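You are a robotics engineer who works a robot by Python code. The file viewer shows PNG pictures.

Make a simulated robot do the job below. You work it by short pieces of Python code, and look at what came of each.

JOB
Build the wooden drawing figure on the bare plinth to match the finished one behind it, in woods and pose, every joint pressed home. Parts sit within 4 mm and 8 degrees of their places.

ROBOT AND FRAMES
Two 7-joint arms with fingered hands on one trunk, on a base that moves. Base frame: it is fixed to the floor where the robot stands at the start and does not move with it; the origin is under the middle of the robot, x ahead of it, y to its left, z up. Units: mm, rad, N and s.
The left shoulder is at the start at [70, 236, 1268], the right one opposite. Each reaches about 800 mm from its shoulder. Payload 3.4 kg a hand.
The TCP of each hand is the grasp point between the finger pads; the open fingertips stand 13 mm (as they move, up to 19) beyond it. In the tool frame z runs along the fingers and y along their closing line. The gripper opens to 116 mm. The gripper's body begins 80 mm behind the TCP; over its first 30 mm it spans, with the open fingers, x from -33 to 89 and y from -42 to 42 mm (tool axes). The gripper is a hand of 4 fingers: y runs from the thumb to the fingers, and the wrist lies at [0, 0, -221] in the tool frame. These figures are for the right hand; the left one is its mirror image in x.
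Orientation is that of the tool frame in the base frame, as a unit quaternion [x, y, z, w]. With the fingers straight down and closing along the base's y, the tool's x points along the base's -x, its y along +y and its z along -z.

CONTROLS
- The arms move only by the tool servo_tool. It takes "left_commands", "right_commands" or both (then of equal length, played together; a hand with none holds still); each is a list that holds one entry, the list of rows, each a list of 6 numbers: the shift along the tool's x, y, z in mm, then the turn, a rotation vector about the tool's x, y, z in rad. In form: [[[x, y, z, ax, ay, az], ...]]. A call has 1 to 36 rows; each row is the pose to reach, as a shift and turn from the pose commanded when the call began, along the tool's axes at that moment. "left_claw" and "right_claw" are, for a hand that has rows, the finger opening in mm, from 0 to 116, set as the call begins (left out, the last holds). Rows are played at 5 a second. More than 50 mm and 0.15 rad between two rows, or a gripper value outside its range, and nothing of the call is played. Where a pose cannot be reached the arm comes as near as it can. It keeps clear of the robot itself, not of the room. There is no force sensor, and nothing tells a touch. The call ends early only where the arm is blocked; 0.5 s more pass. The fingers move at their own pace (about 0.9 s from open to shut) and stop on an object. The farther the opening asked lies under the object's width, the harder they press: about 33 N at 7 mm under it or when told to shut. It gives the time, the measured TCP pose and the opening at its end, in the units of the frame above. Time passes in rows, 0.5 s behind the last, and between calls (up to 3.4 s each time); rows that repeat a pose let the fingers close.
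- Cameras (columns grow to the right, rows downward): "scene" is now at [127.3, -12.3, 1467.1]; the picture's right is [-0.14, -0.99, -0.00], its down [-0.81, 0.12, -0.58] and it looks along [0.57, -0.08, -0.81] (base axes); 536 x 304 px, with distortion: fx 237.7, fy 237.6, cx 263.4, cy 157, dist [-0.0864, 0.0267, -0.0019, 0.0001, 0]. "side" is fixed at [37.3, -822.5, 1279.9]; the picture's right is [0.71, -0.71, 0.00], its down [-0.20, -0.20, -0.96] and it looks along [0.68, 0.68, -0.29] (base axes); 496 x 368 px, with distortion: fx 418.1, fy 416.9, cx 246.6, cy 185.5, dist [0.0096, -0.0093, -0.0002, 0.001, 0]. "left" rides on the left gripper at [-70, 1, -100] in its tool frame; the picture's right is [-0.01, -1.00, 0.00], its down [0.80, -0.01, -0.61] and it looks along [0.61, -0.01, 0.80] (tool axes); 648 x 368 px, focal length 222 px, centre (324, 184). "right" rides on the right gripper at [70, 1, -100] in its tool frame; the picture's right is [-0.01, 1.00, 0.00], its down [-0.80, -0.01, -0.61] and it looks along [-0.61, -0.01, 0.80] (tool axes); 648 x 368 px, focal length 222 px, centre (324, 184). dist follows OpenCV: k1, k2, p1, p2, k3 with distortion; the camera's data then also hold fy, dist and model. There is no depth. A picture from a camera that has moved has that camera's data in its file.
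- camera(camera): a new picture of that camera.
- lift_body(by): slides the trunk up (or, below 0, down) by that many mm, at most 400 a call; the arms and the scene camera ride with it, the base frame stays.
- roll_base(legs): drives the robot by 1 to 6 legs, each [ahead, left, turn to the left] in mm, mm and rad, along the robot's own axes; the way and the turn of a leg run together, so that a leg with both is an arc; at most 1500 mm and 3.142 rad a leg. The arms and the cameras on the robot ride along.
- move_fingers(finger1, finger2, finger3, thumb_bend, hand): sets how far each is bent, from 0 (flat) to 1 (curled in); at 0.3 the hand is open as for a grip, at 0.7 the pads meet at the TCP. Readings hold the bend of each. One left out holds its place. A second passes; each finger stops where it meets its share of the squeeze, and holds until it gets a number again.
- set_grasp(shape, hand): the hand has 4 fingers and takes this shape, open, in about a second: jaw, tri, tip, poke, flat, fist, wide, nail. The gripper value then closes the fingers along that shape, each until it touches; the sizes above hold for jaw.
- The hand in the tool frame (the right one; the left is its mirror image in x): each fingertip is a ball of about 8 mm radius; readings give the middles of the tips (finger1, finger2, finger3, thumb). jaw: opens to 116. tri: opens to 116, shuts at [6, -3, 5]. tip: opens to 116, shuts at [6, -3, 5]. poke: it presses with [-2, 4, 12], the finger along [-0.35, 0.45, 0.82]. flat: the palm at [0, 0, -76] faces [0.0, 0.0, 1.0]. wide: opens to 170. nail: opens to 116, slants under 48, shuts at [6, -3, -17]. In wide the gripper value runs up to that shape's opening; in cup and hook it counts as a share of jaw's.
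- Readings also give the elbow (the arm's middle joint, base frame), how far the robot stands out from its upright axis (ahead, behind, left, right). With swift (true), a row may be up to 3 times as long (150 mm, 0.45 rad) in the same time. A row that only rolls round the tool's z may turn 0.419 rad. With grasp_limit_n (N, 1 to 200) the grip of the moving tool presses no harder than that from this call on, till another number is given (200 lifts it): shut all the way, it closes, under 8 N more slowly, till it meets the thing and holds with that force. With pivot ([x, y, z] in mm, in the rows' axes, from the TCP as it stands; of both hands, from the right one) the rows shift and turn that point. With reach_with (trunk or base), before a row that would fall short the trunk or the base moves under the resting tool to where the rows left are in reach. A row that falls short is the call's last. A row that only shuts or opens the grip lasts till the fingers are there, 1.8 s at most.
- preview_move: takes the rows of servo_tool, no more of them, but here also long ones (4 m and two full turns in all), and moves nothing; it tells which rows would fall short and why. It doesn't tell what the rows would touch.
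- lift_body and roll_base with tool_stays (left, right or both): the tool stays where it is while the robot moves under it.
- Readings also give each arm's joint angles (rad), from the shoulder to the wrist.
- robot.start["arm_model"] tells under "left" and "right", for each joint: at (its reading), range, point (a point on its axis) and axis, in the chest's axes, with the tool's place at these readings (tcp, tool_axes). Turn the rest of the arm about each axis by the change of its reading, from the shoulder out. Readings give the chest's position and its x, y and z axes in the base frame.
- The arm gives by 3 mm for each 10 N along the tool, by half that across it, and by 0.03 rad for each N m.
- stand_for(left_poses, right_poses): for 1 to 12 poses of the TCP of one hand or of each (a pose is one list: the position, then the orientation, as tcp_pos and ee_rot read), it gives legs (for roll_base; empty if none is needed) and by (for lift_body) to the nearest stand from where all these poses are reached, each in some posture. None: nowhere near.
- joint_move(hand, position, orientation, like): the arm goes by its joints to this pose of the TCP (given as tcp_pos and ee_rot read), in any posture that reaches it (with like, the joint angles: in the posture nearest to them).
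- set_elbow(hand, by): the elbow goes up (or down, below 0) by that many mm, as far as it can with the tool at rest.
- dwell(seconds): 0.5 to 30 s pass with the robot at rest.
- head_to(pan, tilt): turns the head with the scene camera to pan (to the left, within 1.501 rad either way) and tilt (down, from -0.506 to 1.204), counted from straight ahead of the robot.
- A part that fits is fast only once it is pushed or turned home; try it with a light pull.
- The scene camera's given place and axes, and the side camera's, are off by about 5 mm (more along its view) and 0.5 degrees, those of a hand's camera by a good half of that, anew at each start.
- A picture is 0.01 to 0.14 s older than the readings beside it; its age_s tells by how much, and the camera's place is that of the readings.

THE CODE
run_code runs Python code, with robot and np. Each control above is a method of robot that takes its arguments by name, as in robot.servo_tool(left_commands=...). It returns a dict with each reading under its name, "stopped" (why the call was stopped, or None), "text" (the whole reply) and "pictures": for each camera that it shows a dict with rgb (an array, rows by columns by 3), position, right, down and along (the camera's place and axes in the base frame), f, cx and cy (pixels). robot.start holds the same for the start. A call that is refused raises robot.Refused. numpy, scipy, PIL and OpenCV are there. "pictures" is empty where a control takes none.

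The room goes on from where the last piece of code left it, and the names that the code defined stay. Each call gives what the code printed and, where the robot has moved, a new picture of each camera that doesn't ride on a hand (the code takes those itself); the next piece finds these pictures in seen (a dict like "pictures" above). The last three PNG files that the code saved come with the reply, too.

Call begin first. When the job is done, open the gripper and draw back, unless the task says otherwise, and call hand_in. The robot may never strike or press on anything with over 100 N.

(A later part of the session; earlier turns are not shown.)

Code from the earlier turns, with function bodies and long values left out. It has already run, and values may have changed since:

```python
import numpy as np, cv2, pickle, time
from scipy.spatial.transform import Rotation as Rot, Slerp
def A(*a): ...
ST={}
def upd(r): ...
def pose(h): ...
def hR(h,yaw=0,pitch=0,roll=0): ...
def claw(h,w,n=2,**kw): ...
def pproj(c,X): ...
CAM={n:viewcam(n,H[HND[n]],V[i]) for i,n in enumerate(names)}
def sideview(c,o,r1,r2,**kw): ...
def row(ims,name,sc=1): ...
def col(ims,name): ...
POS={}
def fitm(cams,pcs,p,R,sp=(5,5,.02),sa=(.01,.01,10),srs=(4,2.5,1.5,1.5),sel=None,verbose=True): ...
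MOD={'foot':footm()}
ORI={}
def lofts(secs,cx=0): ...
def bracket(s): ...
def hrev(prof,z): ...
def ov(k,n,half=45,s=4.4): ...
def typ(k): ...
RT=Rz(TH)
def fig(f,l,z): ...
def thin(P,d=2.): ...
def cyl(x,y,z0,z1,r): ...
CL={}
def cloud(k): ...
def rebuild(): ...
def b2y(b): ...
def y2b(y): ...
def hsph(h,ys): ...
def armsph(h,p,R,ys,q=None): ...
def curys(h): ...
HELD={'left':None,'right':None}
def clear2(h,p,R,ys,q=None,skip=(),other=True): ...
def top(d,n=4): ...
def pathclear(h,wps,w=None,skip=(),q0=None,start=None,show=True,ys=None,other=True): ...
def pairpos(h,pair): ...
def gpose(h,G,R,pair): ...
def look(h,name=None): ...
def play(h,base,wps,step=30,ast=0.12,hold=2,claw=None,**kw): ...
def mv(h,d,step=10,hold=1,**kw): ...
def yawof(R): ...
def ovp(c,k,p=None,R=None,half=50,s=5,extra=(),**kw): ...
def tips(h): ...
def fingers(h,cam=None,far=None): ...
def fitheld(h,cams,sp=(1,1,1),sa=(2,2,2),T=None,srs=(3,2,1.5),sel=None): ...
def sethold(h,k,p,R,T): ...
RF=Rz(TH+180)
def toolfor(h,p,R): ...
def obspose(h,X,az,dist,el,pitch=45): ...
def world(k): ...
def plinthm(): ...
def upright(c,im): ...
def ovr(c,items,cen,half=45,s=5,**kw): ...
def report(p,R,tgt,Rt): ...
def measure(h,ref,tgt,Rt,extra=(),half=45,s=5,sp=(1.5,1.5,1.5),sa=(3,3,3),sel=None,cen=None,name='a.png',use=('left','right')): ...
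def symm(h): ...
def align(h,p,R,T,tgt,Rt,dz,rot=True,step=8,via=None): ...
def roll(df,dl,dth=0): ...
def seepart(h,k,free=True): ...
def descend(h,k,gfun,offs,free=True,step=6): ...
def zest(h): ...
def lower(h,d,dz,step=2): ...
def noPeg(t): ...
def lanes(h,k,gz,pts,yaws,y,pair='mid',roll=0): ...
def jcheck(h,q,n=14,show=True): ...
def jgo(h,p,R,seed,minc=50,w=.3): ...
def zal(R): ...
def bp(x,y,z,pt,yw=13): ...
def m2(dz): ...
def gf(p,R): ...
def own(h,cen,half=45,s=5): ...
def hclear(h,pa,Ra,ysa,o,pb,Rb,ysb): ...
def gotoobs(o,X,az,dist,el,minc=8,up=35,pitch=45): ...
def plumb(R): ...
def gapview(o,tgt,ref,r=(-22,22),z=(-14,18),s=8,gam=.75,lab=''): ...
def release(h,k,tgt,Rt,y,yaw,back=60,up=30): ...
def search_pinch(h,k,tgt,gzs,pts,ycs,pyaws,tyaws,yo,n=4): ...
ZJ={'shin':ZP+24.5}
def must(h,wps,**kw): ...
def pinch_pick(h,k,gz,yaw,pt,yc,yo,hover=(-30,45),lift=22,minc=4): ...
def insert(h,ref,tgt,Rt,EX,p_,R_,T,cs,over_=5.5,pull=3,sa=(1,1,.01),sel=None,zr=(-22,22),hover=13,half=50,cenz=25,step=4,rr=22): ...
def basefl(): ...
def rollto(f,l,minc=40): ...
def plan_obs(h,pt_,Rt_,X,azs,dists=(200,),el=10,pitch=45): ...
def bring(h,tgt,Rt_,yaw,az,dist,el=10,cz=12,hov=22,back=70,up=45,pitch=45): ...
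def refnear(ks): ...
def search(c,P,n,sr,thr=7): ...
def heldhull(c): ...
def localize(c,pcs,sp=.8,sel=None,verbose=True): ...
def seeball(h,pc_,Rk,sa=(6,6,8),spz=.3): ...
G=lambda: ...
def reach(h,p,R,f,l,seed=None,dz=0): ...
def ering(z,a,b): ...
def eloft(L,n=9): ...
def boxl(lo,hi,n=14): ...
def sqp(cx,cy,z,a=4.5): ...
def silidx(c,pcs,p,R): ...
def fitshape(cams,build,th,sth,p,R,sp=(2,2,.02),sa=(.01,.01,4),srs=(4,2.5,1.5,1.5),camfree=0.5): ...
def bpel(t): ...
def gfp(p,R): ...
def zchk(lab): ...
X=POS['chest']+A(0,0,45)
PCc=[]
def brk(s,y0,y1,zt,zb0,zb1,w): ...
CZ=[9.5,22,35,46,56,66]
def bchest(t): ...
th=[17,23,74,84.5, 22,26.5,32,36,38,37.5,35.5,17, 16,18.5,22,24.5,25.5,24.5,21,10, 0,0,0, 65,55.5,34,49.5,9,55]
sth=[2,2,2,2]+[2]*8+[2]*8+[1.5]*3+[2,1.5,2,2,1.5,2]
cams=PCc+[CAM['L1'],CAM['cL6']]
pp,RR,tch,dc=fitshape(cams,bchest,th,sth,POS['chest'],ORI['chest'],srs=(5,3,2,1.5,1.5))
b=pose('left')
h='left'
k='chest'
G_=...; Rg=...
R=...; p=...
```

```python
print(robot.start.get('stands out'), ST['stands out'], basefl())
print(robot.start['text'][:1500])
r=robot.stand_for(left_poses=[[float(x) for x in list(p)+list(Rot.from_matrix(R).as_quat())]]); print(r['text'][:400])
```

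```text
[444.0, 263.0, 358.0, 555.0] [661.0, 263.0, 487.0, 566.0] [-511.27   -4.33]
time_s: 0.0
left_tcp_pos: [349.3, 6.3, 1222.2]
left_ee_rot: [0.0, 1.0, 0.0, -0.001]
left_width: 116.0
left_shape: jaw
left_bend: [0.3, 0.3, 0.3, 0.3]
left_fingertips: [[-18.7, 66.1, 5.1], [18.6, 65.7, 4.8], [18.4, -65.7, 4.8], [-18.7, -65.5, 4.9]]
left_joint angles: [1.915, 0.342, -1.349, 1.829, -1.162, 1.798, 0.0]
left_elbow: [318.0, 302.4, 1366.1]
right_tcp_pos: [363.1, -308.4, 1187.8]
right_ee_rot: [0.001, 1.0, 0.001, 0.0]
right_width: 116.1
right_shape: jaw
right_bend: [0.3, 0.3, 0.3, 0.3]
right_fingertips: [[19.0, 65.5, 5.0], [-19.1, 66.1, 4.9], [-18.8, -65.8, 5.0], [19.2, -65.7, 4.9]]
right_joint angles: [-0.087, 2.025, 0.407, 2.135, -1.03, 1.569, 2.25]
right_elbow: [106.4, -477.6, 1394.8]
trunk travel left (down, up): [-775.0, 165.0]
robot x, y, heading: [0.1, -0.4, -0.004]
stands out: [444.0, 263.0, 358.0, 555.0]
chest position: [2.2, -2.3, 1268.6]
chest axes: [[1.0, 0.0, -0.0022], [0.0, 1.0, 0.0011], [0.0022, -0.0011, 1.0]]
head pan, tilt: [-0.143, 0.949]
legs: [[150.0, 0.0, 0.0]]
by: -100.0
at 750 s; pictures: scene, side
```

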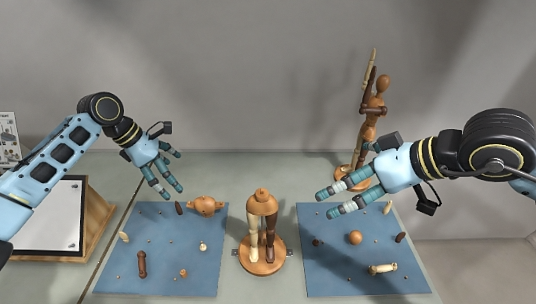

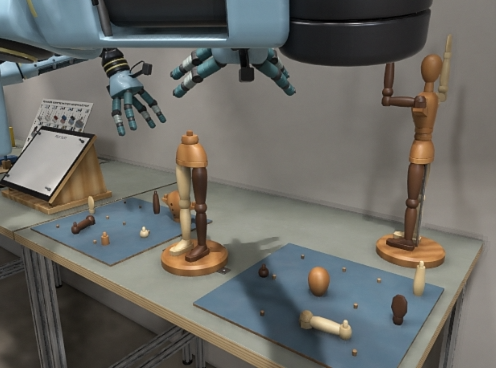

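```python
must('left',[(A(590,100,1190),hR('left',-82.4,0))],minc=20,hold=1)
rollto(-462,0)
upd(robot.lift_body(by=-70)); print(ST['chest position'])
claw(h,80)
def gfc(p,R): return gpose(h,p+R@A(4,0,52),hR(h,yawof(R)+90,0),'mid')
pg,Rg=gfc(POS[k],ORI[k])
must(h,[(pg+A(0,0,130),Rg),(pg+A(0,0,70),Rg)],minc=10,hold=2)
c,p_,R_=descend(h,k,gfc,[(0,0,30),(0,0,0)],step=8)
row([ovp(c,k,p_,R_,half=(110,130),s=2.8,pts=tips(h))],'a.png')
```

```text
clear [('pelvis', 158.5), ('thighL', 168.5), ('chest', 187.9), ('rod', 194.8)] ikerr 0.0 margin 0.17 q [ 1.53  0.61 -1.25  1.23  1.44 -1.84  0.6 ]
left at [ 589.7  101.6 1189.8] err [-0.3  1.6 -0.2] [-0.23 -0.26  0.43] w 115.8
   q [1.443, 0.6, -1.101, 1.253, 1.335, -1.902, 0.595]
roll clear [('pelvis', 152.1), ('thighD', 185.6), ('model', 197.4), ('thighL', 198.3)]
base 104.1 -190.3 0.134 fig [-462.58    3.67    0.  ] None chest z 1335.6
[106.1, -190.1, 1267.8]
clear [('chest', 43.0), ('foreD', 96.2), ('table', 113.6), ('elbowL', 117.0)] ikerr 0.0 margin 0.15 q [ 1.4   0.39 -1.46  0.92  1.42 -1.51  0.52]
left at [676.1  79.9 981.3] err [-1.46  0.46 -1.41] [-0.16 -0.01  0.18] w 80.1
   q [1.262, 0.393, -1.173, 0.972, 1.182, -1.627, 0.51]
fit [680.87  80.02 856.12] yaw -172.3 tilt [ 0.   -0.01] n [270] med 0.36 sd [0.1  0.14 0.04 0.02 0.02 0.16]
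left at [678.5  78.4 945.8] err [ 1.6  -1.08  3.08] [ 0.    0.   -0.21] w 80.1
fit [681.04  78.73 856.12] yaw -172.7 tilt [ 0.   -0.01] n [294] med 0.34 sd [0.07 0.09 0.04 0.02 0.02 0.11]
left at [678.4  79.6 911.3] err [ 1.33  1.39 -1.42] [ 0.09 -0.08  0.18] w 80.1
fit [681.05  79.38 856.12] yaw -172.8 tilt [ 0.   -0.01] n [309] med 0.37 sd [0.07 0.06 0.04 0.02 0.02 0.11]
grasp error (tool axes) [0.57 1.18 1.17] world [ 1.1   0.71 -1.17]
at 762 s; pictures: scene, side, a.png
```

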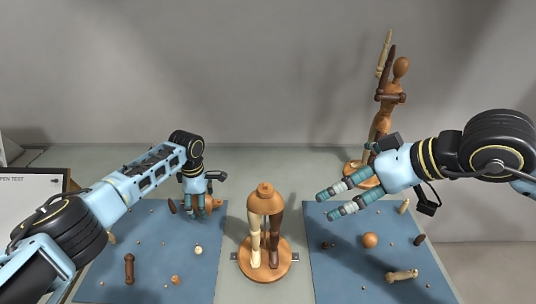

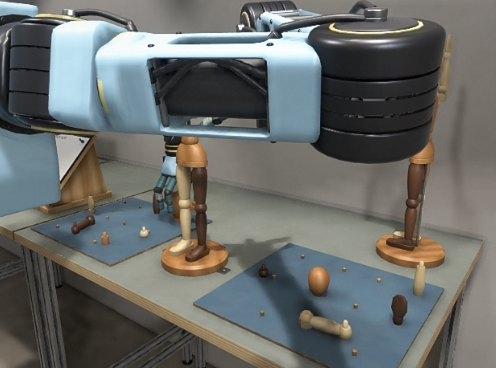

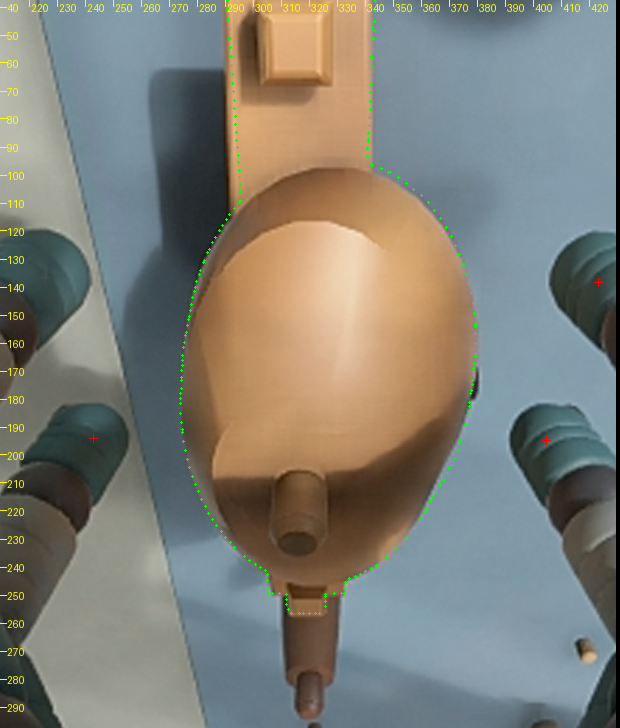

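```python
sethold(h,k,p_,R_,c['T'])
claw(h,0,n=7); print(ST[h+'_fingertips'],ST[h+'_width'])
c=look(h); im1=ovp(c,k,p_,R_,half=(110,130),s=2.5,pts=tips(h))
mv(h,(0,0,26),step=4)
c=look(h); p_,R_,T=fitheld(h,[c],sp=(1,1,1),sa=(2,2,2)); im2=ovp(c,k,p_,R_,half=(110,130),s=2.5,pts=tips(h)); print(ST[h+'_fingertips'],ST[h+'_width'])
row([im1,im2],'a.png')
```

```text
in hand [-0.64  2.68 55.44]
[[-19.6, 25.9, 3.1], [19.3, 26.6, 4.2], [19.3, -24.9, 4.1], [-18.5, -23.8, 3.0]] 37.8
left at [678.5  80.6 937.2] err [0.1 0.9 0.4] [0. 0. 0.] w 37.8
fit [682.6   83.85 879.48] yaw -173.0 tilt [ 0.13 -3.7 ] n [176] med 0.41 sd [1.01 0.41 0.28 0.45 1.02 0.18]
[[-19.6, 25.9, 3.1], [19.0, 25.8, 3.8], [19.3, -24.9, 4.1], [-18.5, -23.8, 3.0]] 37.8
at 767 s; pictures: scene, side, a.png
```

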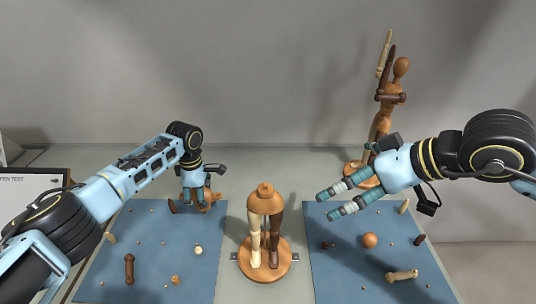

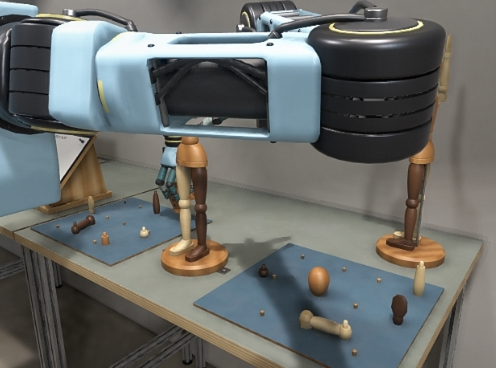

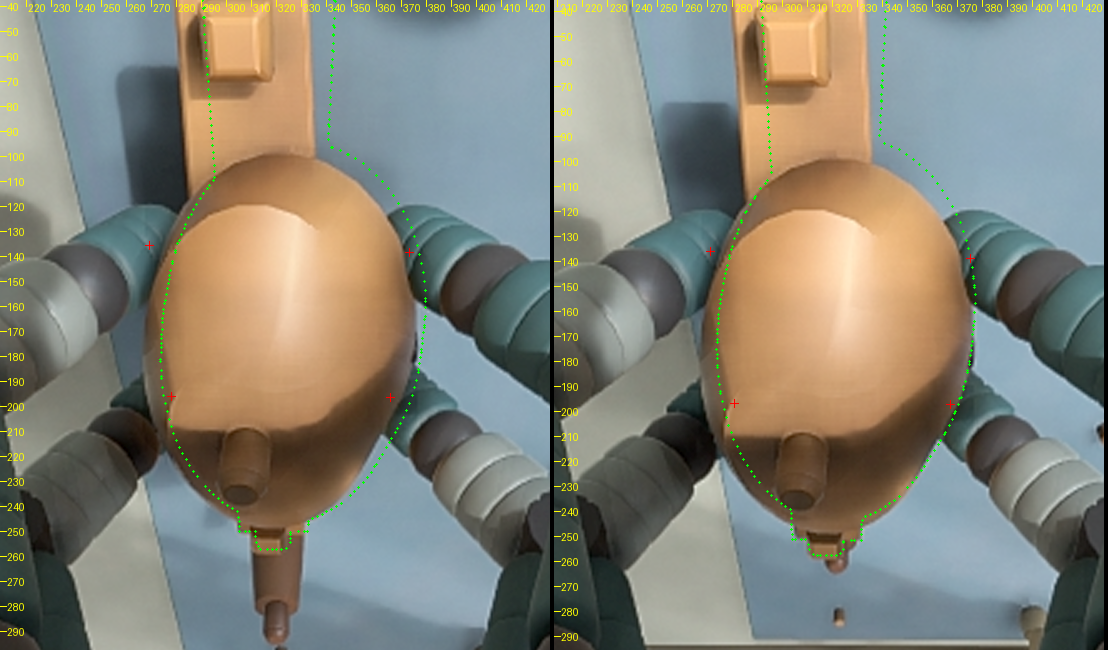

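```python
k_,tp,tR=HELD[h]; T=c['T']
p0=T[0]+T[1]@(tp+A(0,2.5,0))
p_,R_=fitm([c],MOD[k],p0,T[1]@tR,sp=(4,4,1.5),sa=(3,4,3),srs=(9,5,3,1.5,1.5))
row([ovp(c,k,p_,R_,half=(110,170),s=2.5,pts=tips(h))],'a.png'); sethold(h,k,p_,R_,T)
```

```text
fit [681.43  80.03 883.33] yaw -171.7 tilt [2.83 0.77] n [298] med 0.43 sd [0.46 0.3  0.19 0.34 0.46 0.12]
in hand [-0.8   2.08 53.95]
at 767 s; pictures: a.png
```

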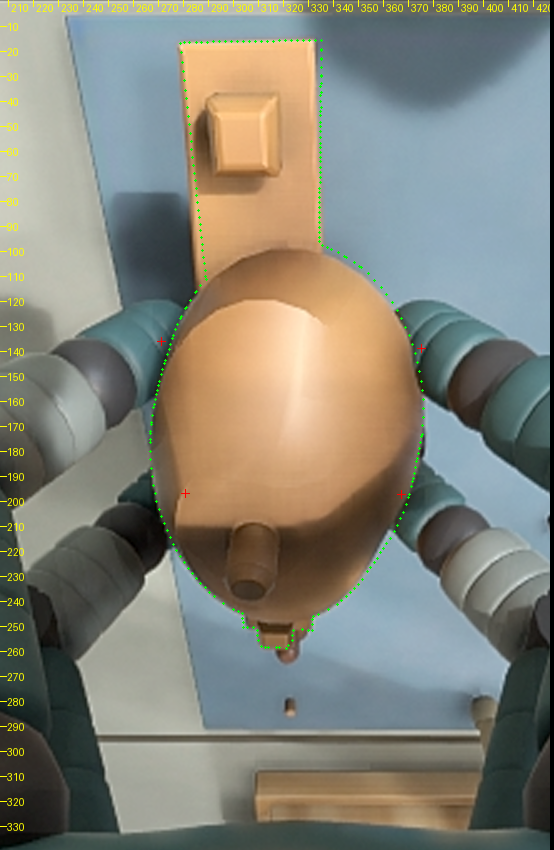

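```python
b=pose(h); must(h,[(b[0]+A(0,0,100),b[1]),(A(620,60,1200),b[1])],minc=15,hold=1)
upd(robot.lift_body(by=110)); print(ST['chest position'])
rollto(-510,0)
tgt=fig(0,0,ZJ['chest']); Rt=RF.copy(); pt_,Rt_=toolfor(h,tgt,Rt)
plan_obs(h,pt_,Rt_,tgt+A(0,0,15),(25,40,55),(190,205),el=3,pitch=50)
print(top(clear2(h,pt_,Rt_,curys(h),other=False)))
```

```text
clear [('foreD', 39.6), ('table', 82.4), ('mpegs', 99.3), ('elbowL', 112.8)] ikerr 0.0 margin 0.23 q [ 1.93  0.53 -1.64  1.23  1.82 -1.78  0.71]
left at [ 616.9   60.1 1201.1] err [-3.1  0.1  1.1] [0. 0. 0.] w 37.8
   q [1.745, 0.543, -1.335, 1.278, 1.621, -1.922, 0.752]
[106.9, -191.9, 1375.8]
roll clear [('pelvis', 178.8), ('model', 198.7), ('thighD', 218.4), ('thighL', 219.1)]
base 51.7 -202.9 0.133 fig [-516.19   -1.85    0.  ] None chest z 1376.1
25 190 [('pelvis', 97.8), ('thighD', 113.5)] hands 30 [ 1.03  0.62 -1.43  2.33 -2.86  1.5   2.87] 0.1 0.00
25 205 [('pelvis', 106.8), ('thighD', 123.7)] hands 44 [ 1.07  0.65 -1.48  2.39 -2.86  1.52  2.92] 0.1 0.00
40 190 [('pelvis', 97.2), ('thighD', 111.6)] hands 32 [ 0.99  0.85 -1.34  2.36 -2.69  1.14  2.57] 0.0 0.15
40 205 [('pelvis', 105.6), ('thighD', 121.2)] hands 46 [ 0.96  0.9  -1.32  2.41 -2.71  1.15  2.57] 0.0 0.10
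55 190 [('pelvis', 96.4), ('thighD', 111.2)] hands 36 [ 1.02  1.   -1.29  2.27 -2.35  0.82  2.14] 0.0 0.24
55 205 [('pelvis', 105.3), ('thighD', 120.3)] hands 50 [ 1.01  1.06 -1.29  2.32 -2.34  0.8   2.14] 0.0 0.19
[('pelvis', 2.7), ('rod', 53.2), ('thighD', 53.6), ('thighL', 53.6)]
at 774 s; pictures: scene, side
```

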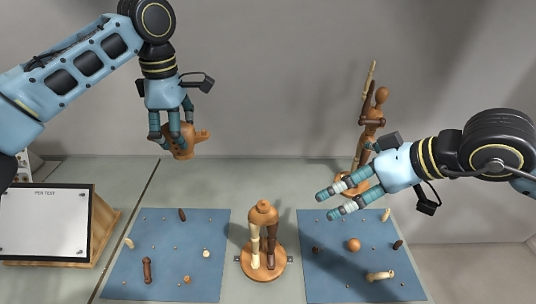

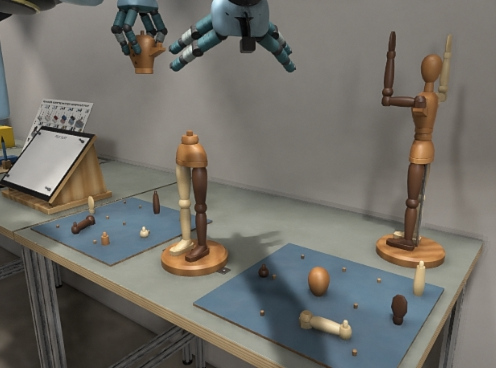

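```python
ref=plinthm()+refnear(['footD','footL','shinL','shinD','kneeL','kneeD','thighD','thighL','pelvis']); EX=[(MOD['pelvis'],POS['pelvis'],RF)]
p,R=obspose('right',tgt+A(0,0,10),48,205,0,50)
must('right',[(p+A(-5,-25,50),R),(p,R)],minc=25,hold=2)
must(h,[(pt_+A(0,40,70),Rt_),(pt_+A(0,0,22),Rt_)],minc=5,hold=2,step=25)
p_,R_,T,cs=measure(h,ref,tgt,Rt,EX,half=85,s=4,sa=(2,2,1),sp=(1.5,1.5,1.5),cen=tgt+A(0,0,45))
```

```text
clear [('pelvis', 98.9), ('thighD', 112.7), ('thighL', 133.1), ('rod', 136.7)] ikerr 0.0 margin 0.05 q [ 1.03  1.   -1.4   2.36 -2.6   0.9   2.42]
right at [ 506.5 -192.9 1136.5] err [-1.49  2.19  1.01] [-0.03 -0.33  0.14] w 167.3
   q [1.061, 1.009, -1.431, 2.367, -2.601, 0.894, 2.438]
clear [('pelvis', 19.2), ('otherarm', 52.6), ('rod', 75.2), ('thighD', 75.6)] ikerr 0.0 margin 0.14 q [ 1.85  0.18 -1.76  1.32  1.82 -1.49  1.09]
left at [ 560.1 -132.6 1210.8] err [ 1.93 -0.05 -1.13] [0.18 0.11 0.13] w 37.9
   q [1.658, 0.201, -1.508, 1.339, 1.583, -1.653, 1.122]
loc left [ 0.02 -0.72 -0.08]
loc right [-0.51  1.08  0.56]
fit [ 565.04 -131.14 1157.66] yaw -172.4 tilt [-0.82  0.06] n [284, 215] med 0.39 sd [0.33 0.23 0.12 0.22 0.32 0.1 ]
offset f,l,z [ 2.13  1.03 21.51] rot about f,l,z [-0.17 -0.81 -0.07]
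at 779 s; pictures: scene, side, a.png
```

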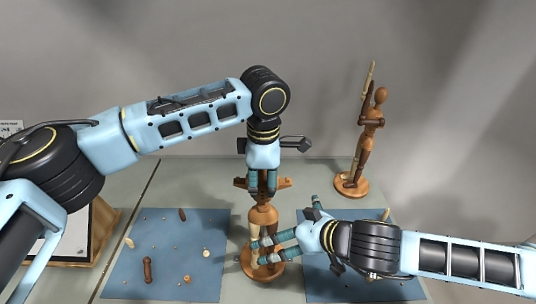

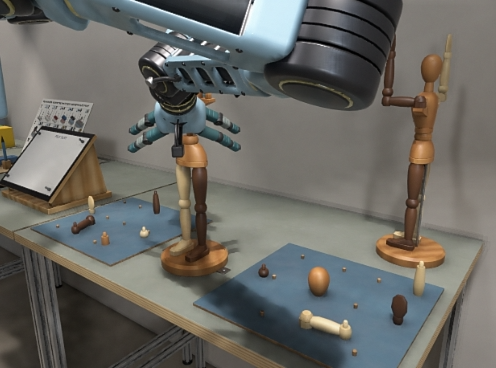

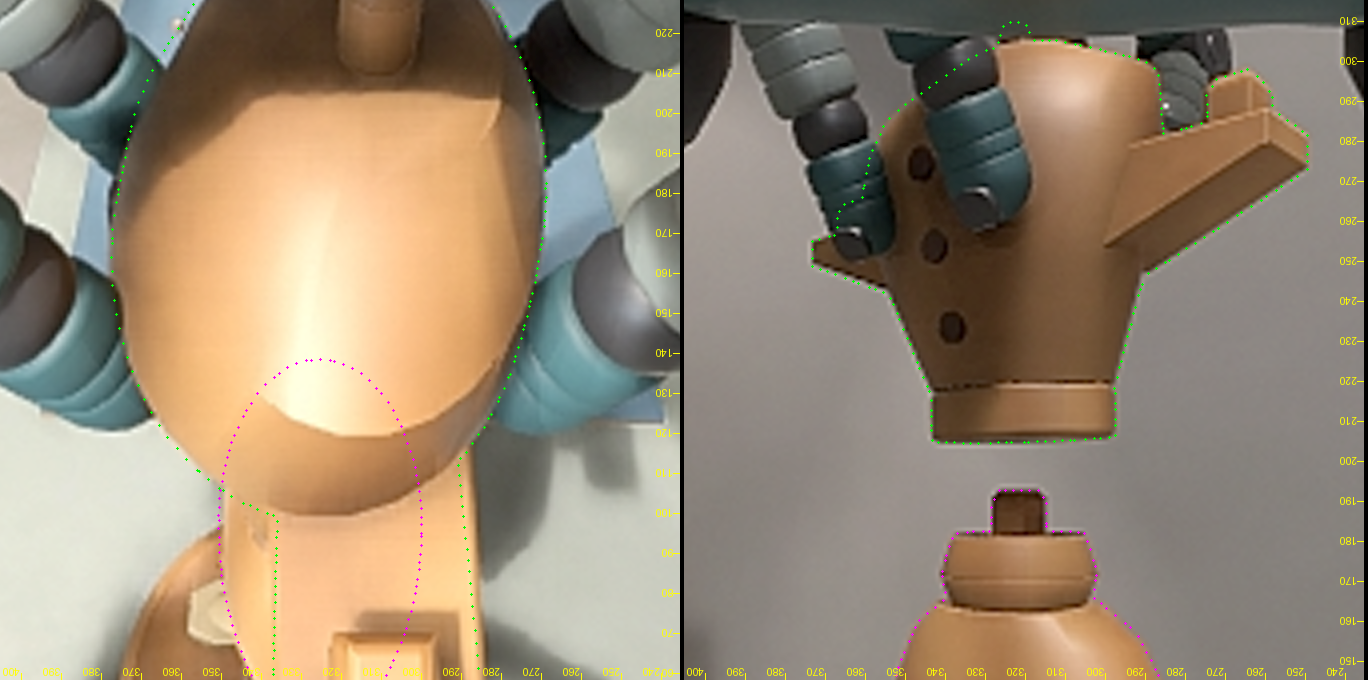

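```python
p_,R_,T,cs=insert(h,ref,tgt,Rt,EX,p_,R_,T,cs,over_=6,pull=0,sa=(.7,.7,.3),half=85,cenz=40,zr=(-16,22),rr=28)
print(ST[h+'_fingertips'])
```

```text
in hand [-0.59  2.08 53.32]
left at [ 558.8 -134.2 1201.8] err [-0.34 -1.24 -0.57] [-0.05 -0.23 -0.12] w 37.9
loc left [ 0.44 -1.04 -0.11]
loc right [-0.52  1.1   0.55]
fit [ 562.2  -132.53 1148.57] yaw -172.4 tilt [0.18 0.27] n [262, 221] med 0.39 sd [0.36 0.22 0.12 0.21 0.33 0.1 ]
offset f,l,z [-0.86  0.03 12.42] rot about f,l,z [-0.24  0.22 -0.02]
left at [ 557.7 -133.6 1194.1] err [-1.96  0.51  0.22] [0. 0. 0.] w 37.9
loc left [-0.19 -0.04 -0.16]
loc right [-0.39  1.18  0.45]
fit [ 562.56 -133.07 1141.68] yaw -172.3 tilt [-0.08 -0.02] n [259, 227] med 0.39 sd [0.35 0.19 0.11 0.18 0.33 0.1 ]
offset f,l,z [-0.57 -0.56  5.53] rot about f,l,z [ 0.01 -0.08  0.04]
left at [ 559.4 -133.9 1188.9] err [ 1.7  -0.3   6.33] [-0.09  0.08  0.07] w 37.9
loc left [ 0.12 -0.22 -0.3 ]
loc right [-0.37  1.2   0.3 ]
fit [ 562.67 -132.69 1136.24] yaw -172.4 tilt [0.13 0.44] n [245, 221] med 0.35 sd [0.32 0.17 0.11 0.16 0.3  0.1 ]
offset f,l,z [-0.42 -0.2   0.09] rot about f,l,z [-0.42  0.19 -0.05]
PRESSED [-0.42 -0.2   0.09] [ 558.89 -133.16 1188.73]
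left at [ 559.5 -133.9 1189.3] err [ 0.1  0.  -5.6] [-0.08  0.07 -0.08] w 37.9
[[-19.5, 25.3, 3.8], [18.9, 25.5, 4.0], [19.3, -24.9, 4.1], [-18.3, -25.6, 3.7]]
at 787 s; pictures: scene, side, a.png, b.png
```

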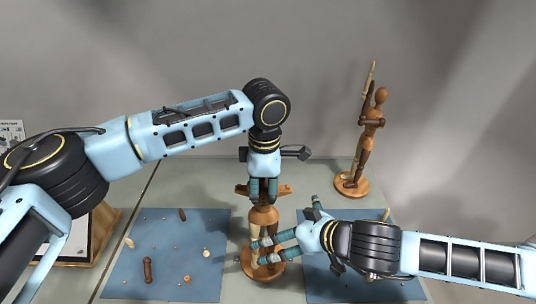

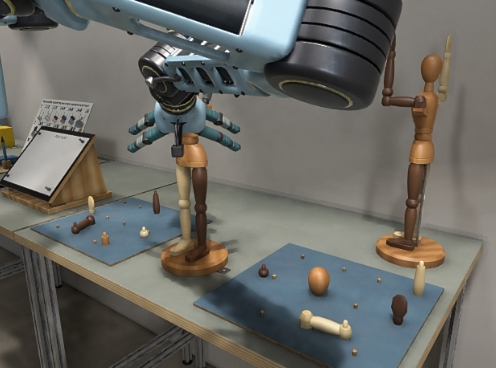

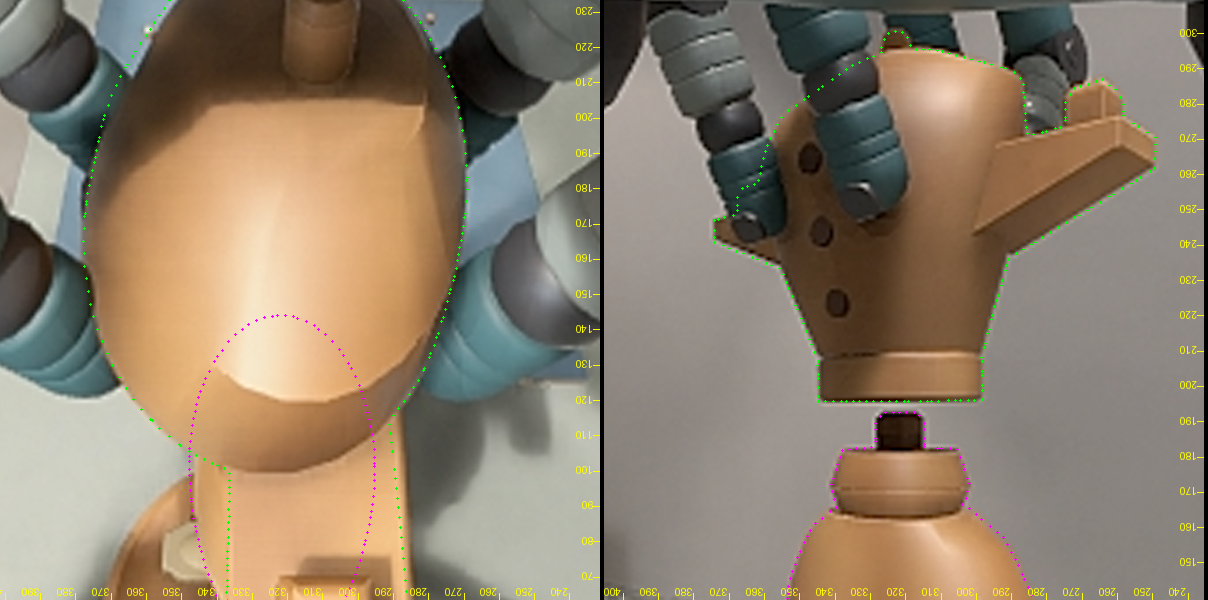

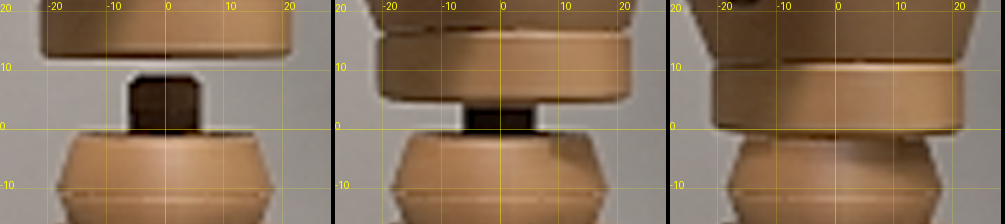

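```python
def zpart(o,k,tgt,Rt,lab,rr=28,zr=(-10,14),s=8,sel=None,spz=2):
    c=localize(look(o),ref,verbose=False)
    p,R=fitm([c],MOD[typ(k)],tgt,Rt,sp=(.3,.3,spz),sa=(.4,.4,.1),srs=(4,2,1.5),verbose=False,sel=sel); print(lab,RT.T@(p-tgt))
    return sideview(c,tgt,(-rr,rr),zr,s=s,gam=.7,lab=lab)
def pulltest(h,k,tgt,Rt,steps=(1.2,1.2),back=None,**kw):
    o='left' if h=='right' else 'right'; zc=0; ims=[zpart(o,k,tgt,Rt,'cmd 0',**kw)]
    for d in steps:
        mv(h,(0,0,d),step=1.2,hold=1); zc+=d; ims.append(zpart(o,k,tgt,Rt,'cmd %.1f'%zc,**kw))
    mv(h,(0,0,-zc if back is None else -back),step=1.5); row(ims,'b.png')
pulltest(h,k,tgt,Rt)
```

```text
cmd 0 [0.27 0.33 0.58]
left at [ 559.7 -133.9 1189.4] err [ 0.2  0.  -1.1] [-0.    0.    0.08] w 37.9
cmd 1.2 [0.38 0.42 0.63]
left at [ 558.3 -133.4 1192.2] err [-1.4  0.5  1.6] [ 0.01 -0.16 -0.08] w 38.0
cmd 2.4 [0.52 0.11 4.06]
left at [ 559.5 -135.8 1188.5] err [ 1.2 -2.4 -1.3] [ 0.09 -0.08  0.  ] w 38.0
at 791 s; pictures: scene, side, b.png
```

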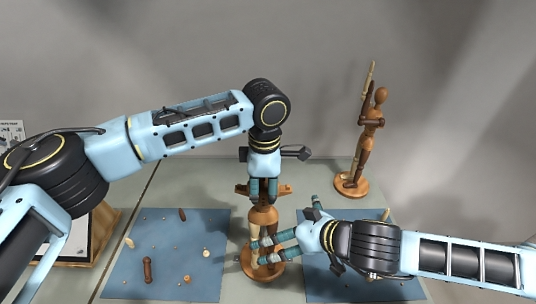

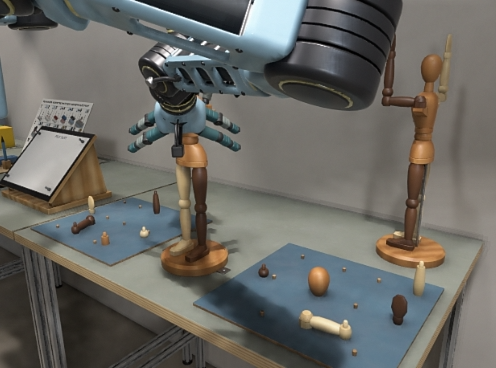

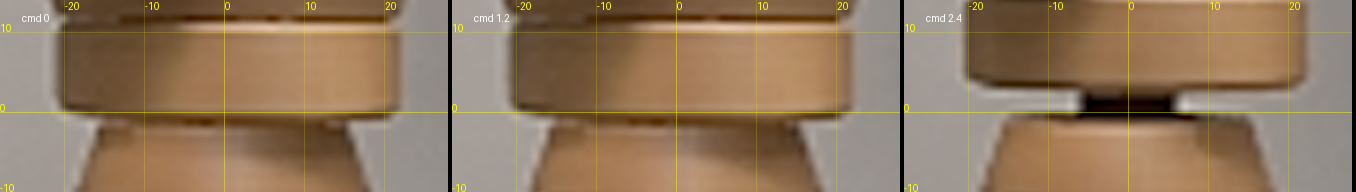

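```python
ims=[]
mv(h,(0,0,-3),step=1.5); ims.append(zpart('right',k,tgt,Rt,'loose, pressed'))
mv(h,(0,0,17),step=3)
p_,R_,T,cs=measure(h,ref,tgt,Rt,EX,half=85,s=4,sa=(1,1,.5),sp=(1.5,1.5,1.5),cen=tgt+A(0,0,45))
c=localize(look('right'),refnear(['shinL','shinD','kneeL','kneeD','thighD','thighL'])); p,R=fitm([c],MOD['pelvis'],POS['pelvis'],RF,sp=(.3,.3,2),sa=(.4,.4,.1)); print('pelvis',RT.T@(p-POS['pelvis']))
d=RT.T@(p_-tgt); lower(h,d,d[2]-4); 
ims.append(zpart('right',k,tgt+A(0,0,4),Rt,'4'))
mv(h,(0,0,-4-5),step=1.5); ims.append(zpart('right',k,tgt,Rt,'pressed'))
mv(h,(0,0,4.5),step=1.5); ims.append(zpart('right',k,tgt,Rt,'-0.5'))
col([row(ims[:2],None),row(ims[2:],None)],'b.png')
```

```text
left at [ 558.2 -134.5 1188.6] err [-1.3  1.3  3.1] [-0.   -0.    0.16] w 38.0
loose, pressed [0.49 0.05 0.43]
left at [ 559.  -133.  1202.7] err [ 0.8  1.5 -2.9] [ 0.08  0.09 -0.08] w 38.0
loc left [ 0.14  0.74 -0.24]
loc right [-0.76  0.01  0.37]
fit [ 563.58 -132.9  1149.92] yaw -172.6 tilt [-0.68 -0.41] n [294, 224] med 0.41 sd [0.35 0.2  0.12 0.22 0.34 0.09]
offset f,l,z [ 0.45 -0.53 13.77] rot about f,l,z [ 0.31 -0.73 -0.26]
loc right [-0.54  0.16 -0.15]
fit [ 563.3  -132.21 1074.45] yaw -172.4 tilt [0.31 0.49] n [175] med 0.21 sd [0.38 0.36 0.18 0.38 0.44 0.19]
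pelvis [0.27 0.2  0.7 ]
left at [ 557.9 -133.7 1193.8] err [-0.58 -1.16  0.87] [0. 0. 0.] w 38.0
4 [0.2  0.65 0.78]
left at [ 559.5 -133.9 1188.4] err [ 1.6 -0.2  3.6] [-0.18  0.31  0.08] w 38.0
pressed [0.37 0.46 0.59]
left at [ 559.7 -133.9 1188.7] err [ 0.2  0.  -4.2] [ 0.    0.   -0.16] w 38.0
-0.5 [0.37 0.48 0.61]
at 800 s; pictures: scene, side, a.png, b.png
```

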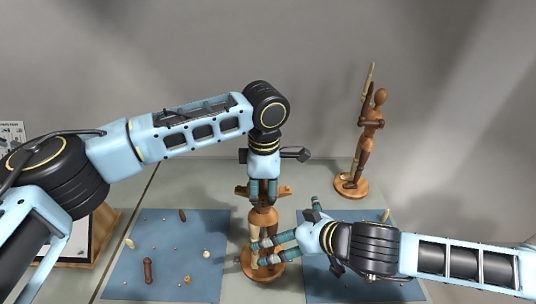

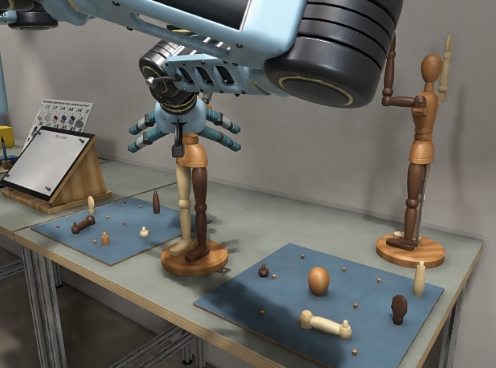

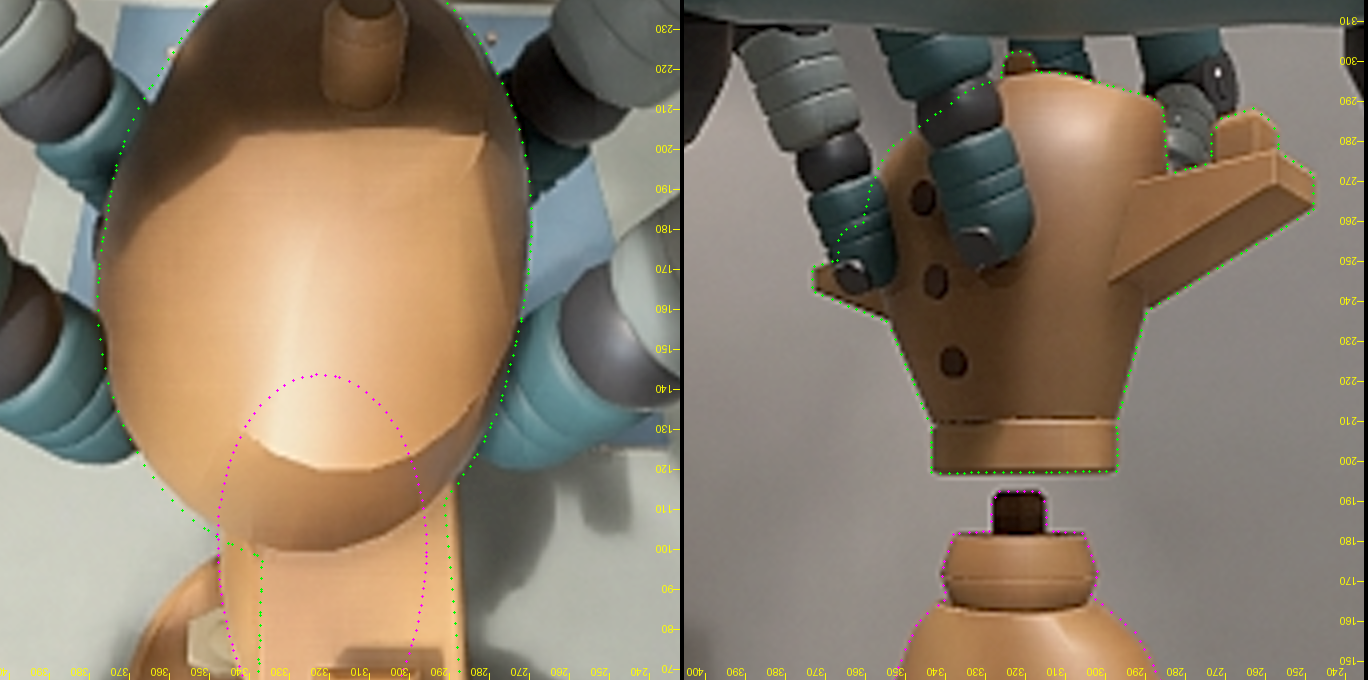

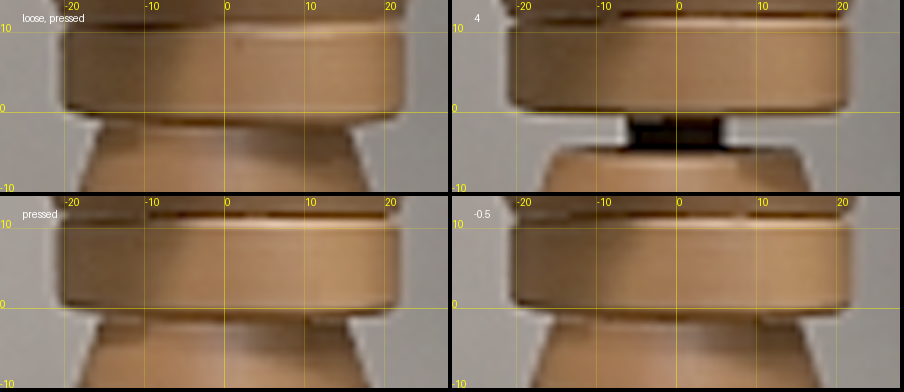

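```python
pulltest(h,k,tgt,Rt,steps=(1.3,),back=1.5)
```

```text
cmd 0 [0.35 0.45 0.58]
left at [ 559.6 -133.9 1188.8] err [-0.1  0.  -1.2] [0.08 0.09 0.  ] w 38.0
cmd 1.3 [0.33 0.34 0.52]
left at [ 559.7 -133.7 1188.7] err [0.1 0.2 1.4] [ 0.    0.   -0.09] w 37.9
at 802 s; pictures: scene, side, b.png
```

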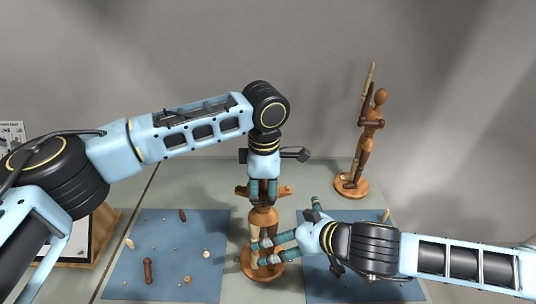

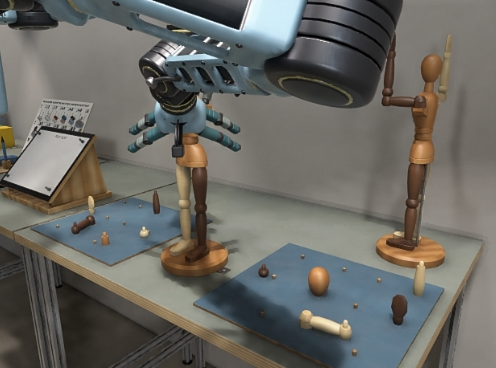

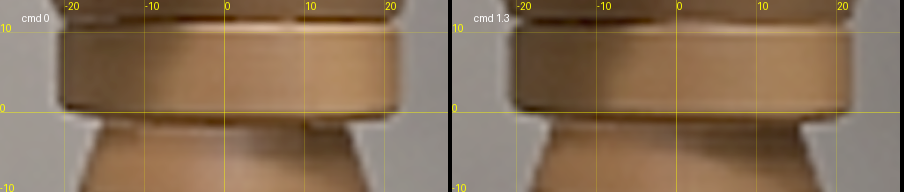

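```python
claw(h,82,n=4); HELD[h]=None
ZJ['chest']=1136.3; POS[k]=fig(0,0,ZJ['chest']); ORI[k]=RF.copy(); rebuild()
b=pose(h); must(h,[(b[0]+A(0,0,75),b[1]),(A(520,60,1290),hR(h,-50,10))],minc=5,step=20)
c=localize(look('right'),ref); p,R=fitm([c],MOD['chest'],POS[k],RF,sp=(.5,.5,2),sa=(.5,.5,.3)); report(p,R,POS[k],RF)
print([ (np.round(g.min(0),1).tolist(),np.round(g.max(0),1).tolist()) for g in MOD['uarm']])
ims=[]
for kk in('uarmD','uarmL'):
    X=POS[kk]+ORI[kk]@A(33,0,10)
    old=[(n_,c) for n_,c in CAM.items() if 90<pproj(c,X)[0][0][0]<560 and 50<pproj(c,X)[0][0][1]<300 and 0<pproj(c,X)[1][0]<300]
    print(kk,POS[kk],yawof(ORI[kk]),[(n_,round(float(np.linalg.norm(c['position']-X)))) for n_,c in old])
    ims+=[ovp(c,kk,half=55,s=3,lab=str(n_)) for n_,c in old[:6]]
col([row(ims[i:i+4],None) for i in range(0,len(ims),4)],'b.png')
```

```text
clear [('chest', 17.3), ('otherarm', 49.3), ('pelvis', 64.7), ('rod', 115.3)] ikerr 0.0 margin 0.33 q [ 1.95  0.89 -1.66  1.71  1.87 -1.57  1.4 ]
left at [ 520.2   58.9 1287.5] err [ 0.2 -1.1 -2.5] [ 0.14  0.05 -0.14] w 81.2
   q [1.649, 0.874, -1.293, 1.723, 1.696, -1.724, 1.436]
loc right [-0.27 -0.38 -0.27]
fit [ 563.42 -131.91 1136.54] yaw -172.5 tilt [0.5  0.29] n [251] med 0.20 sd [0.46 0.38 0.14 0.24 0.41 0.37]
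offset f,l,z [0.43 0.48 0.24] rot about f,l,z [-0.22  0.54 -0.14]
[([-11.7, -11.7, 0.0], [11.7, 11.7, 14.0]), ([-11.7, -11.7, 14.0], [11.7, 11.7, 20.0]), ([-10.8, -10.8, 20.0], [10.8, 10.8, 26.0]), ([8.0, -10.6, 0.4], [22.0, 10.6, 21.6]), ([22.0, -10.6, 0.4], [38.0, 10.6, 21.6]), ([38.0, -10.3, 0.7], [60.0, 10.3, 21.3]), ([57.4, -9.6, 0.0], [76.6, 9.6, 5.0]), ([56.8, -10.2, 5.0], [77.2, 10.2, 11.0]), ([56.8, -10.2, 11.0], [77.2, 10.2, 17.0]), ([57.4, -9.6, 17.0], [76.6, 9.6, 22.0]), ([59.5, -7.5, 22.0], [74.5, 7.5, 22.0]), ([63.0, -4.0, 22.0], [71.0, 4.0, 29.0]), ([63.0, -4.0, 29.0], [71.0, 4.0, 32.0])]
uarmD [492.04 234.58 856.08] -147.79762142163747 [('cL0', 288), ('cL1', 268), ('cL2', 267), ('cL3', 282), ('cL5', 299), ('cL6', 286)]
uarmL [ 539.07 -462.57  856.09] -76.30938145096326 [('cR0', 285), ('cR1', 265), ('cR2', 292), ('cR4', 294), ('cR5', 306), ('cR6', 278), ('dR3', 272)]
at 808 s; pictures: scene, side, b.png
```

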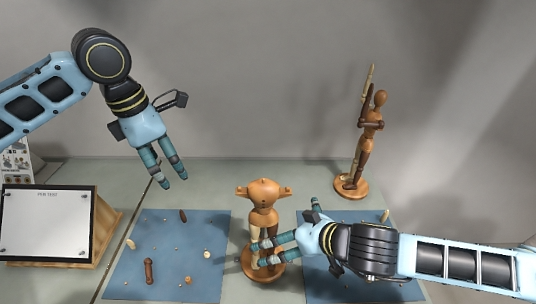

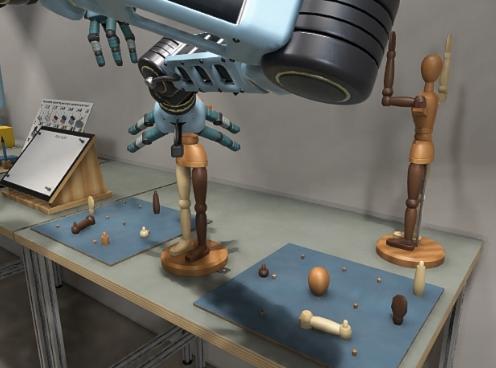

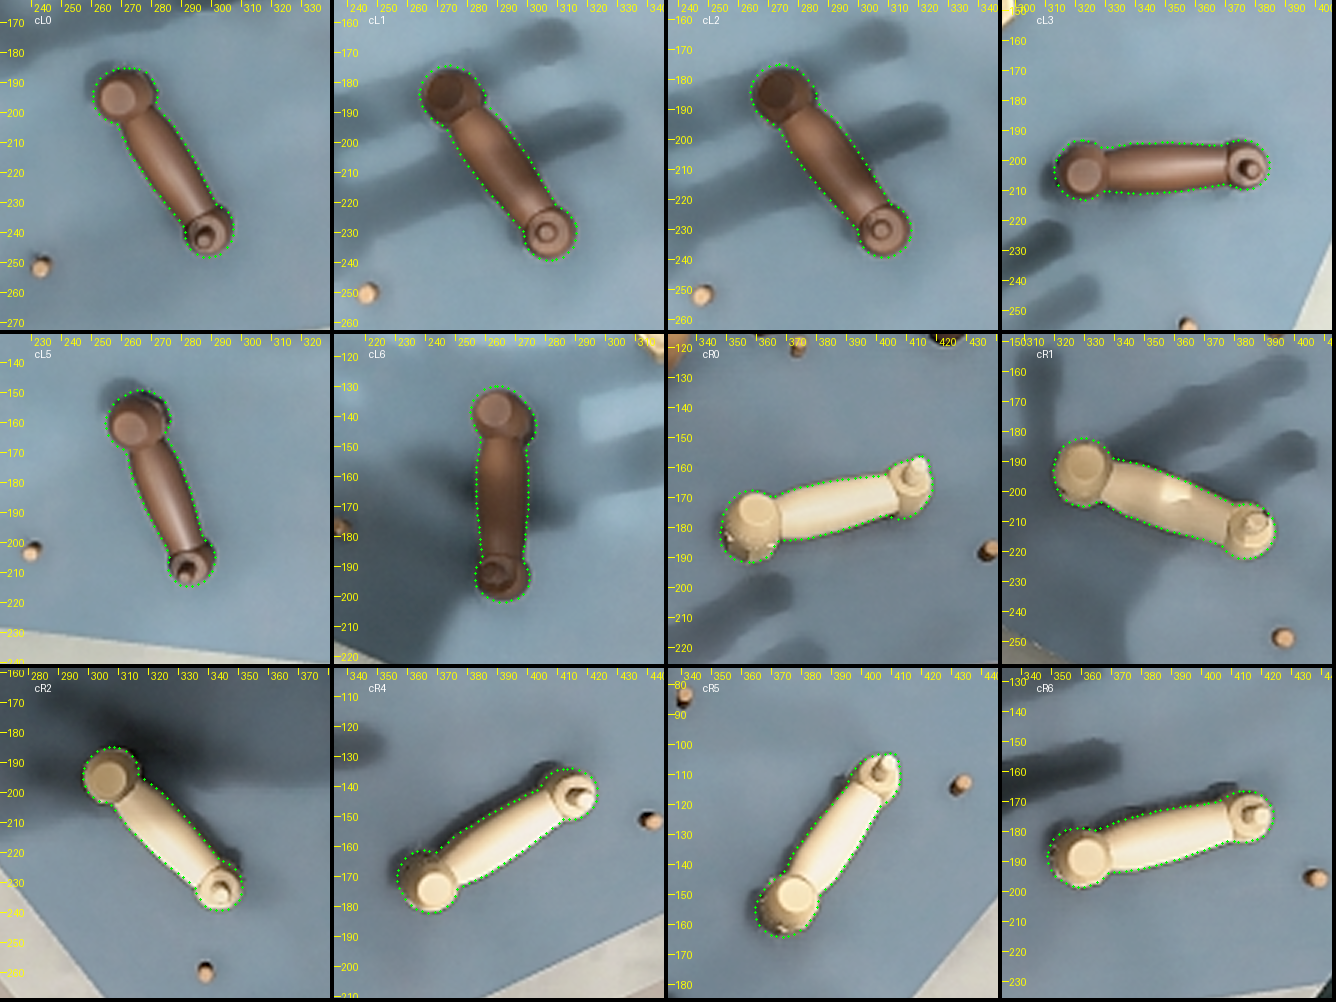

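```python
h='left';k='uarmD'
ZJ['uarm']=ZJ['chest']+55.5+.4
tgt=fig(0,-55.2,ZJ['uarm']); Rt=RF.copy()
for gx in (46,48,50,52):
    out=[]
    for y in (15,19,23):
        p,R=gpose(h,tgt+Rt@A(gx,0,11.8),hR(h,7.6,0),'mid'); out.append(top(clear2(h,p,R,(y,y),skip=[k],other=False),1))
    print(gx,out)
for yw0 in (32.2,-147.8):
  for dz in (-140,0,50):
    p,R=gpose(h,POS[k]+ORI[k]@A(50,0,11.8),hR(h,yw0,0),'mid'); q,e,mg=reach(h,p,R,*basefl(),dz=dz)
    p2,R2=gpose(h,tgt+Rt@A(50,0,32),hR(h,yw0-24.6,0),'mid'); q2,e2,mg2=reach(h,p2,R2,*basefl(),seed=q,dz=dz)
    print(yw0,dz,'pick',q,'%.1f %.2f'%(e,mg),'place',q2,'%.1f %.2f'%(e2,mg2),top(clear2(h,p,R,(28,28),skip=[k],other=False),2))
```

```text
46 [[('chest', 4.3)], [('chest', 2.3)], [('chest', 0.1)]]
48 [[('chest', 5.7)], [('chest', 3.9)], [('chest', 1.7)]]
50 [[('chest', 7.2)], [('chest', 5.4)], [('chest', 3.4)]]
52 [[('chest', 8.7)], [('chest', 6.9)], [('chest', 5.0)]]
32.2 -140 pick [ 1.18  1.19 -1.55  1.72  1.37 -1.25  2.56] 0.0 0.44 place [ 2.22 -0.07 -1.83  1.02  2.27 -1.67  2.61] 0.0 0.33 [('table', 3.4), ('mpegs', 29.5)]
32.2 0 pick [ 0.87  0.94 -1.5   1.34  1.25 -1.    2.47] 0.0 0.53 place [ 1.94  0.03 -1.83  1.3   2.   -1.44  2.77] 0.0 0.24 [('table', 3.4), ('mpegs', 29.5)]
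32.2 50 pick [ 0.83  0.81 -1.55  1.12  1.3  -0.88  2.4 ] 0.0 0.61 place [ 1.64  0.06 -1.61  1.33  1.65 -1.56  2.83] 0.0 0.17 [('table', 3.4), ('mpegs', 29.5)]
-147.8 -140 pick [ 1.27  1.19 -1.66  1.72  1.39 -1.22 -0.58] 0.0 0.79 place [ 2.2  -0.06 -1.8   1.02  2.24 -1.69 -0.52] 0.0 0.32 [('table', 3.4), ('mpegs', 29.5)]
-147.8 0 pick [ 1.04  0.94 -1.76  1.34  1.36 -0.91 -0.64] 0.0 0.81 place [ 1.79  0.05 -1.64  1.3   1.8  -1.58 -0.33] 0.0 0.43 [('table', 3.4), ('mpegs', 29.5)]
-147.8 50 pick [ 0.93  0.81 -1.73  1.12  1.39 -0.82 -0.73] 0.0 0.83 place [ 1.64  0.06 -1.6   1.33  1.64 -1.56 -0.31] 0.0 0.44 [('table', 3.4), ('mpegs', 29.5)]
at 808 s; pictures: none, as the robot has not moved
```

```python
b=pose('right'); must('right',[(b[0]+A(-15,-40,20),b[1]),(A(520,-290,1210),hR('right',70,50,180))],minc=20)
claw(h,42)
def gfu(p,R): return gpose(h,p+R@A(50.5,0,12.2),hR(h,yawof(R)+180,0),'mid')
pg,Rg=gfu(POS[k],ORI[k])
must(h,[(A(480,170,1150),hR(h,0,0)),(pg+A(0,0,130),Rg),(pg+A(0,0,60),Rg)],minc=10,hold=2)
print(ST[h+'_fingertips'])
c,p_,R_=descend(h,k,gfu,[(0,0,25),(0,0,6)],step=8)
row([ovp(c,k,p_,R_,half=(90,110),s=3.5,pts=tips(h))],'a.png')
```

```text
clear [('chest', 61.9), ('pelvis', 108.3), ('thighD', 122.6), ('thighL', 142.1)] ikerr 0.0 margin 0.05 q [ 1.2   1.41 -1.29  2.22 -1.34  0.71  1.14]
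right at [ 518.9 -290.6 1211.7] err [-1.1 -0.6  1.7] [-0.12  0.16 -0.15] w 167.3
   q [1.25, 1.421, -1.34, 2.241, -1.344, 0.702, 1.152]
clear [('uarmD', 39.2), ('table', 63.8), ('mpegs', 65.6), ('easel', 86.8)] ikerr 0.0 margin 0.31 q [ 1.19  1.06 -1.8   1.54  1.38 -1.01  2.55]
left at [446.1 207.  933.1] err [-3.21 -0.67  0.22] [-0.25  0.05 -0.04] w 41.8
   q [1.079, 1.086, -1.648, 1.557, 1.33, -1.061, 2.539]
[[-18.6, 27.9, 4.0], [19.6, 28.6, 4.9], [18.4, -29.1, 5.0], [-19.5, -29.0, 5.2]]
fit [490.35 234.48 856.08] yaw -147.7 tilt [-0. -0.] n [186] med 0.33 sd [0.14 0.15 0.04 0.02 0.02 0.26]
left at [450.2 209.3 897.1] err [ 2.56  1.77 -0.78] [ 0.25 -0.05 -0.1 ] w 41.8
fit [491.03 234.57 856.08] yaw -148.0 tilt [-0. -0.] n [211] med 0.46 sd [0.18 0.13 0.04 0.02 0.02 0.21]
left at [448.7 206.2 876.7] err [ 0.48 -1.6  -2.18] [ 0.39 -0.13  0.03] w 41.8
fit [490.86 234.17 856.08] yaw -148.3 tilt [-0. -0.] n [193] med 0.48 sd [0.15 0.13 0.04 0.02 0.02 0.18]
grasp error (tool axes) [ 0.41 -0.96 -3.78] world [ 0.16 -1.03  3.78]
at 818 s; pictures: scene, side, a.png
```

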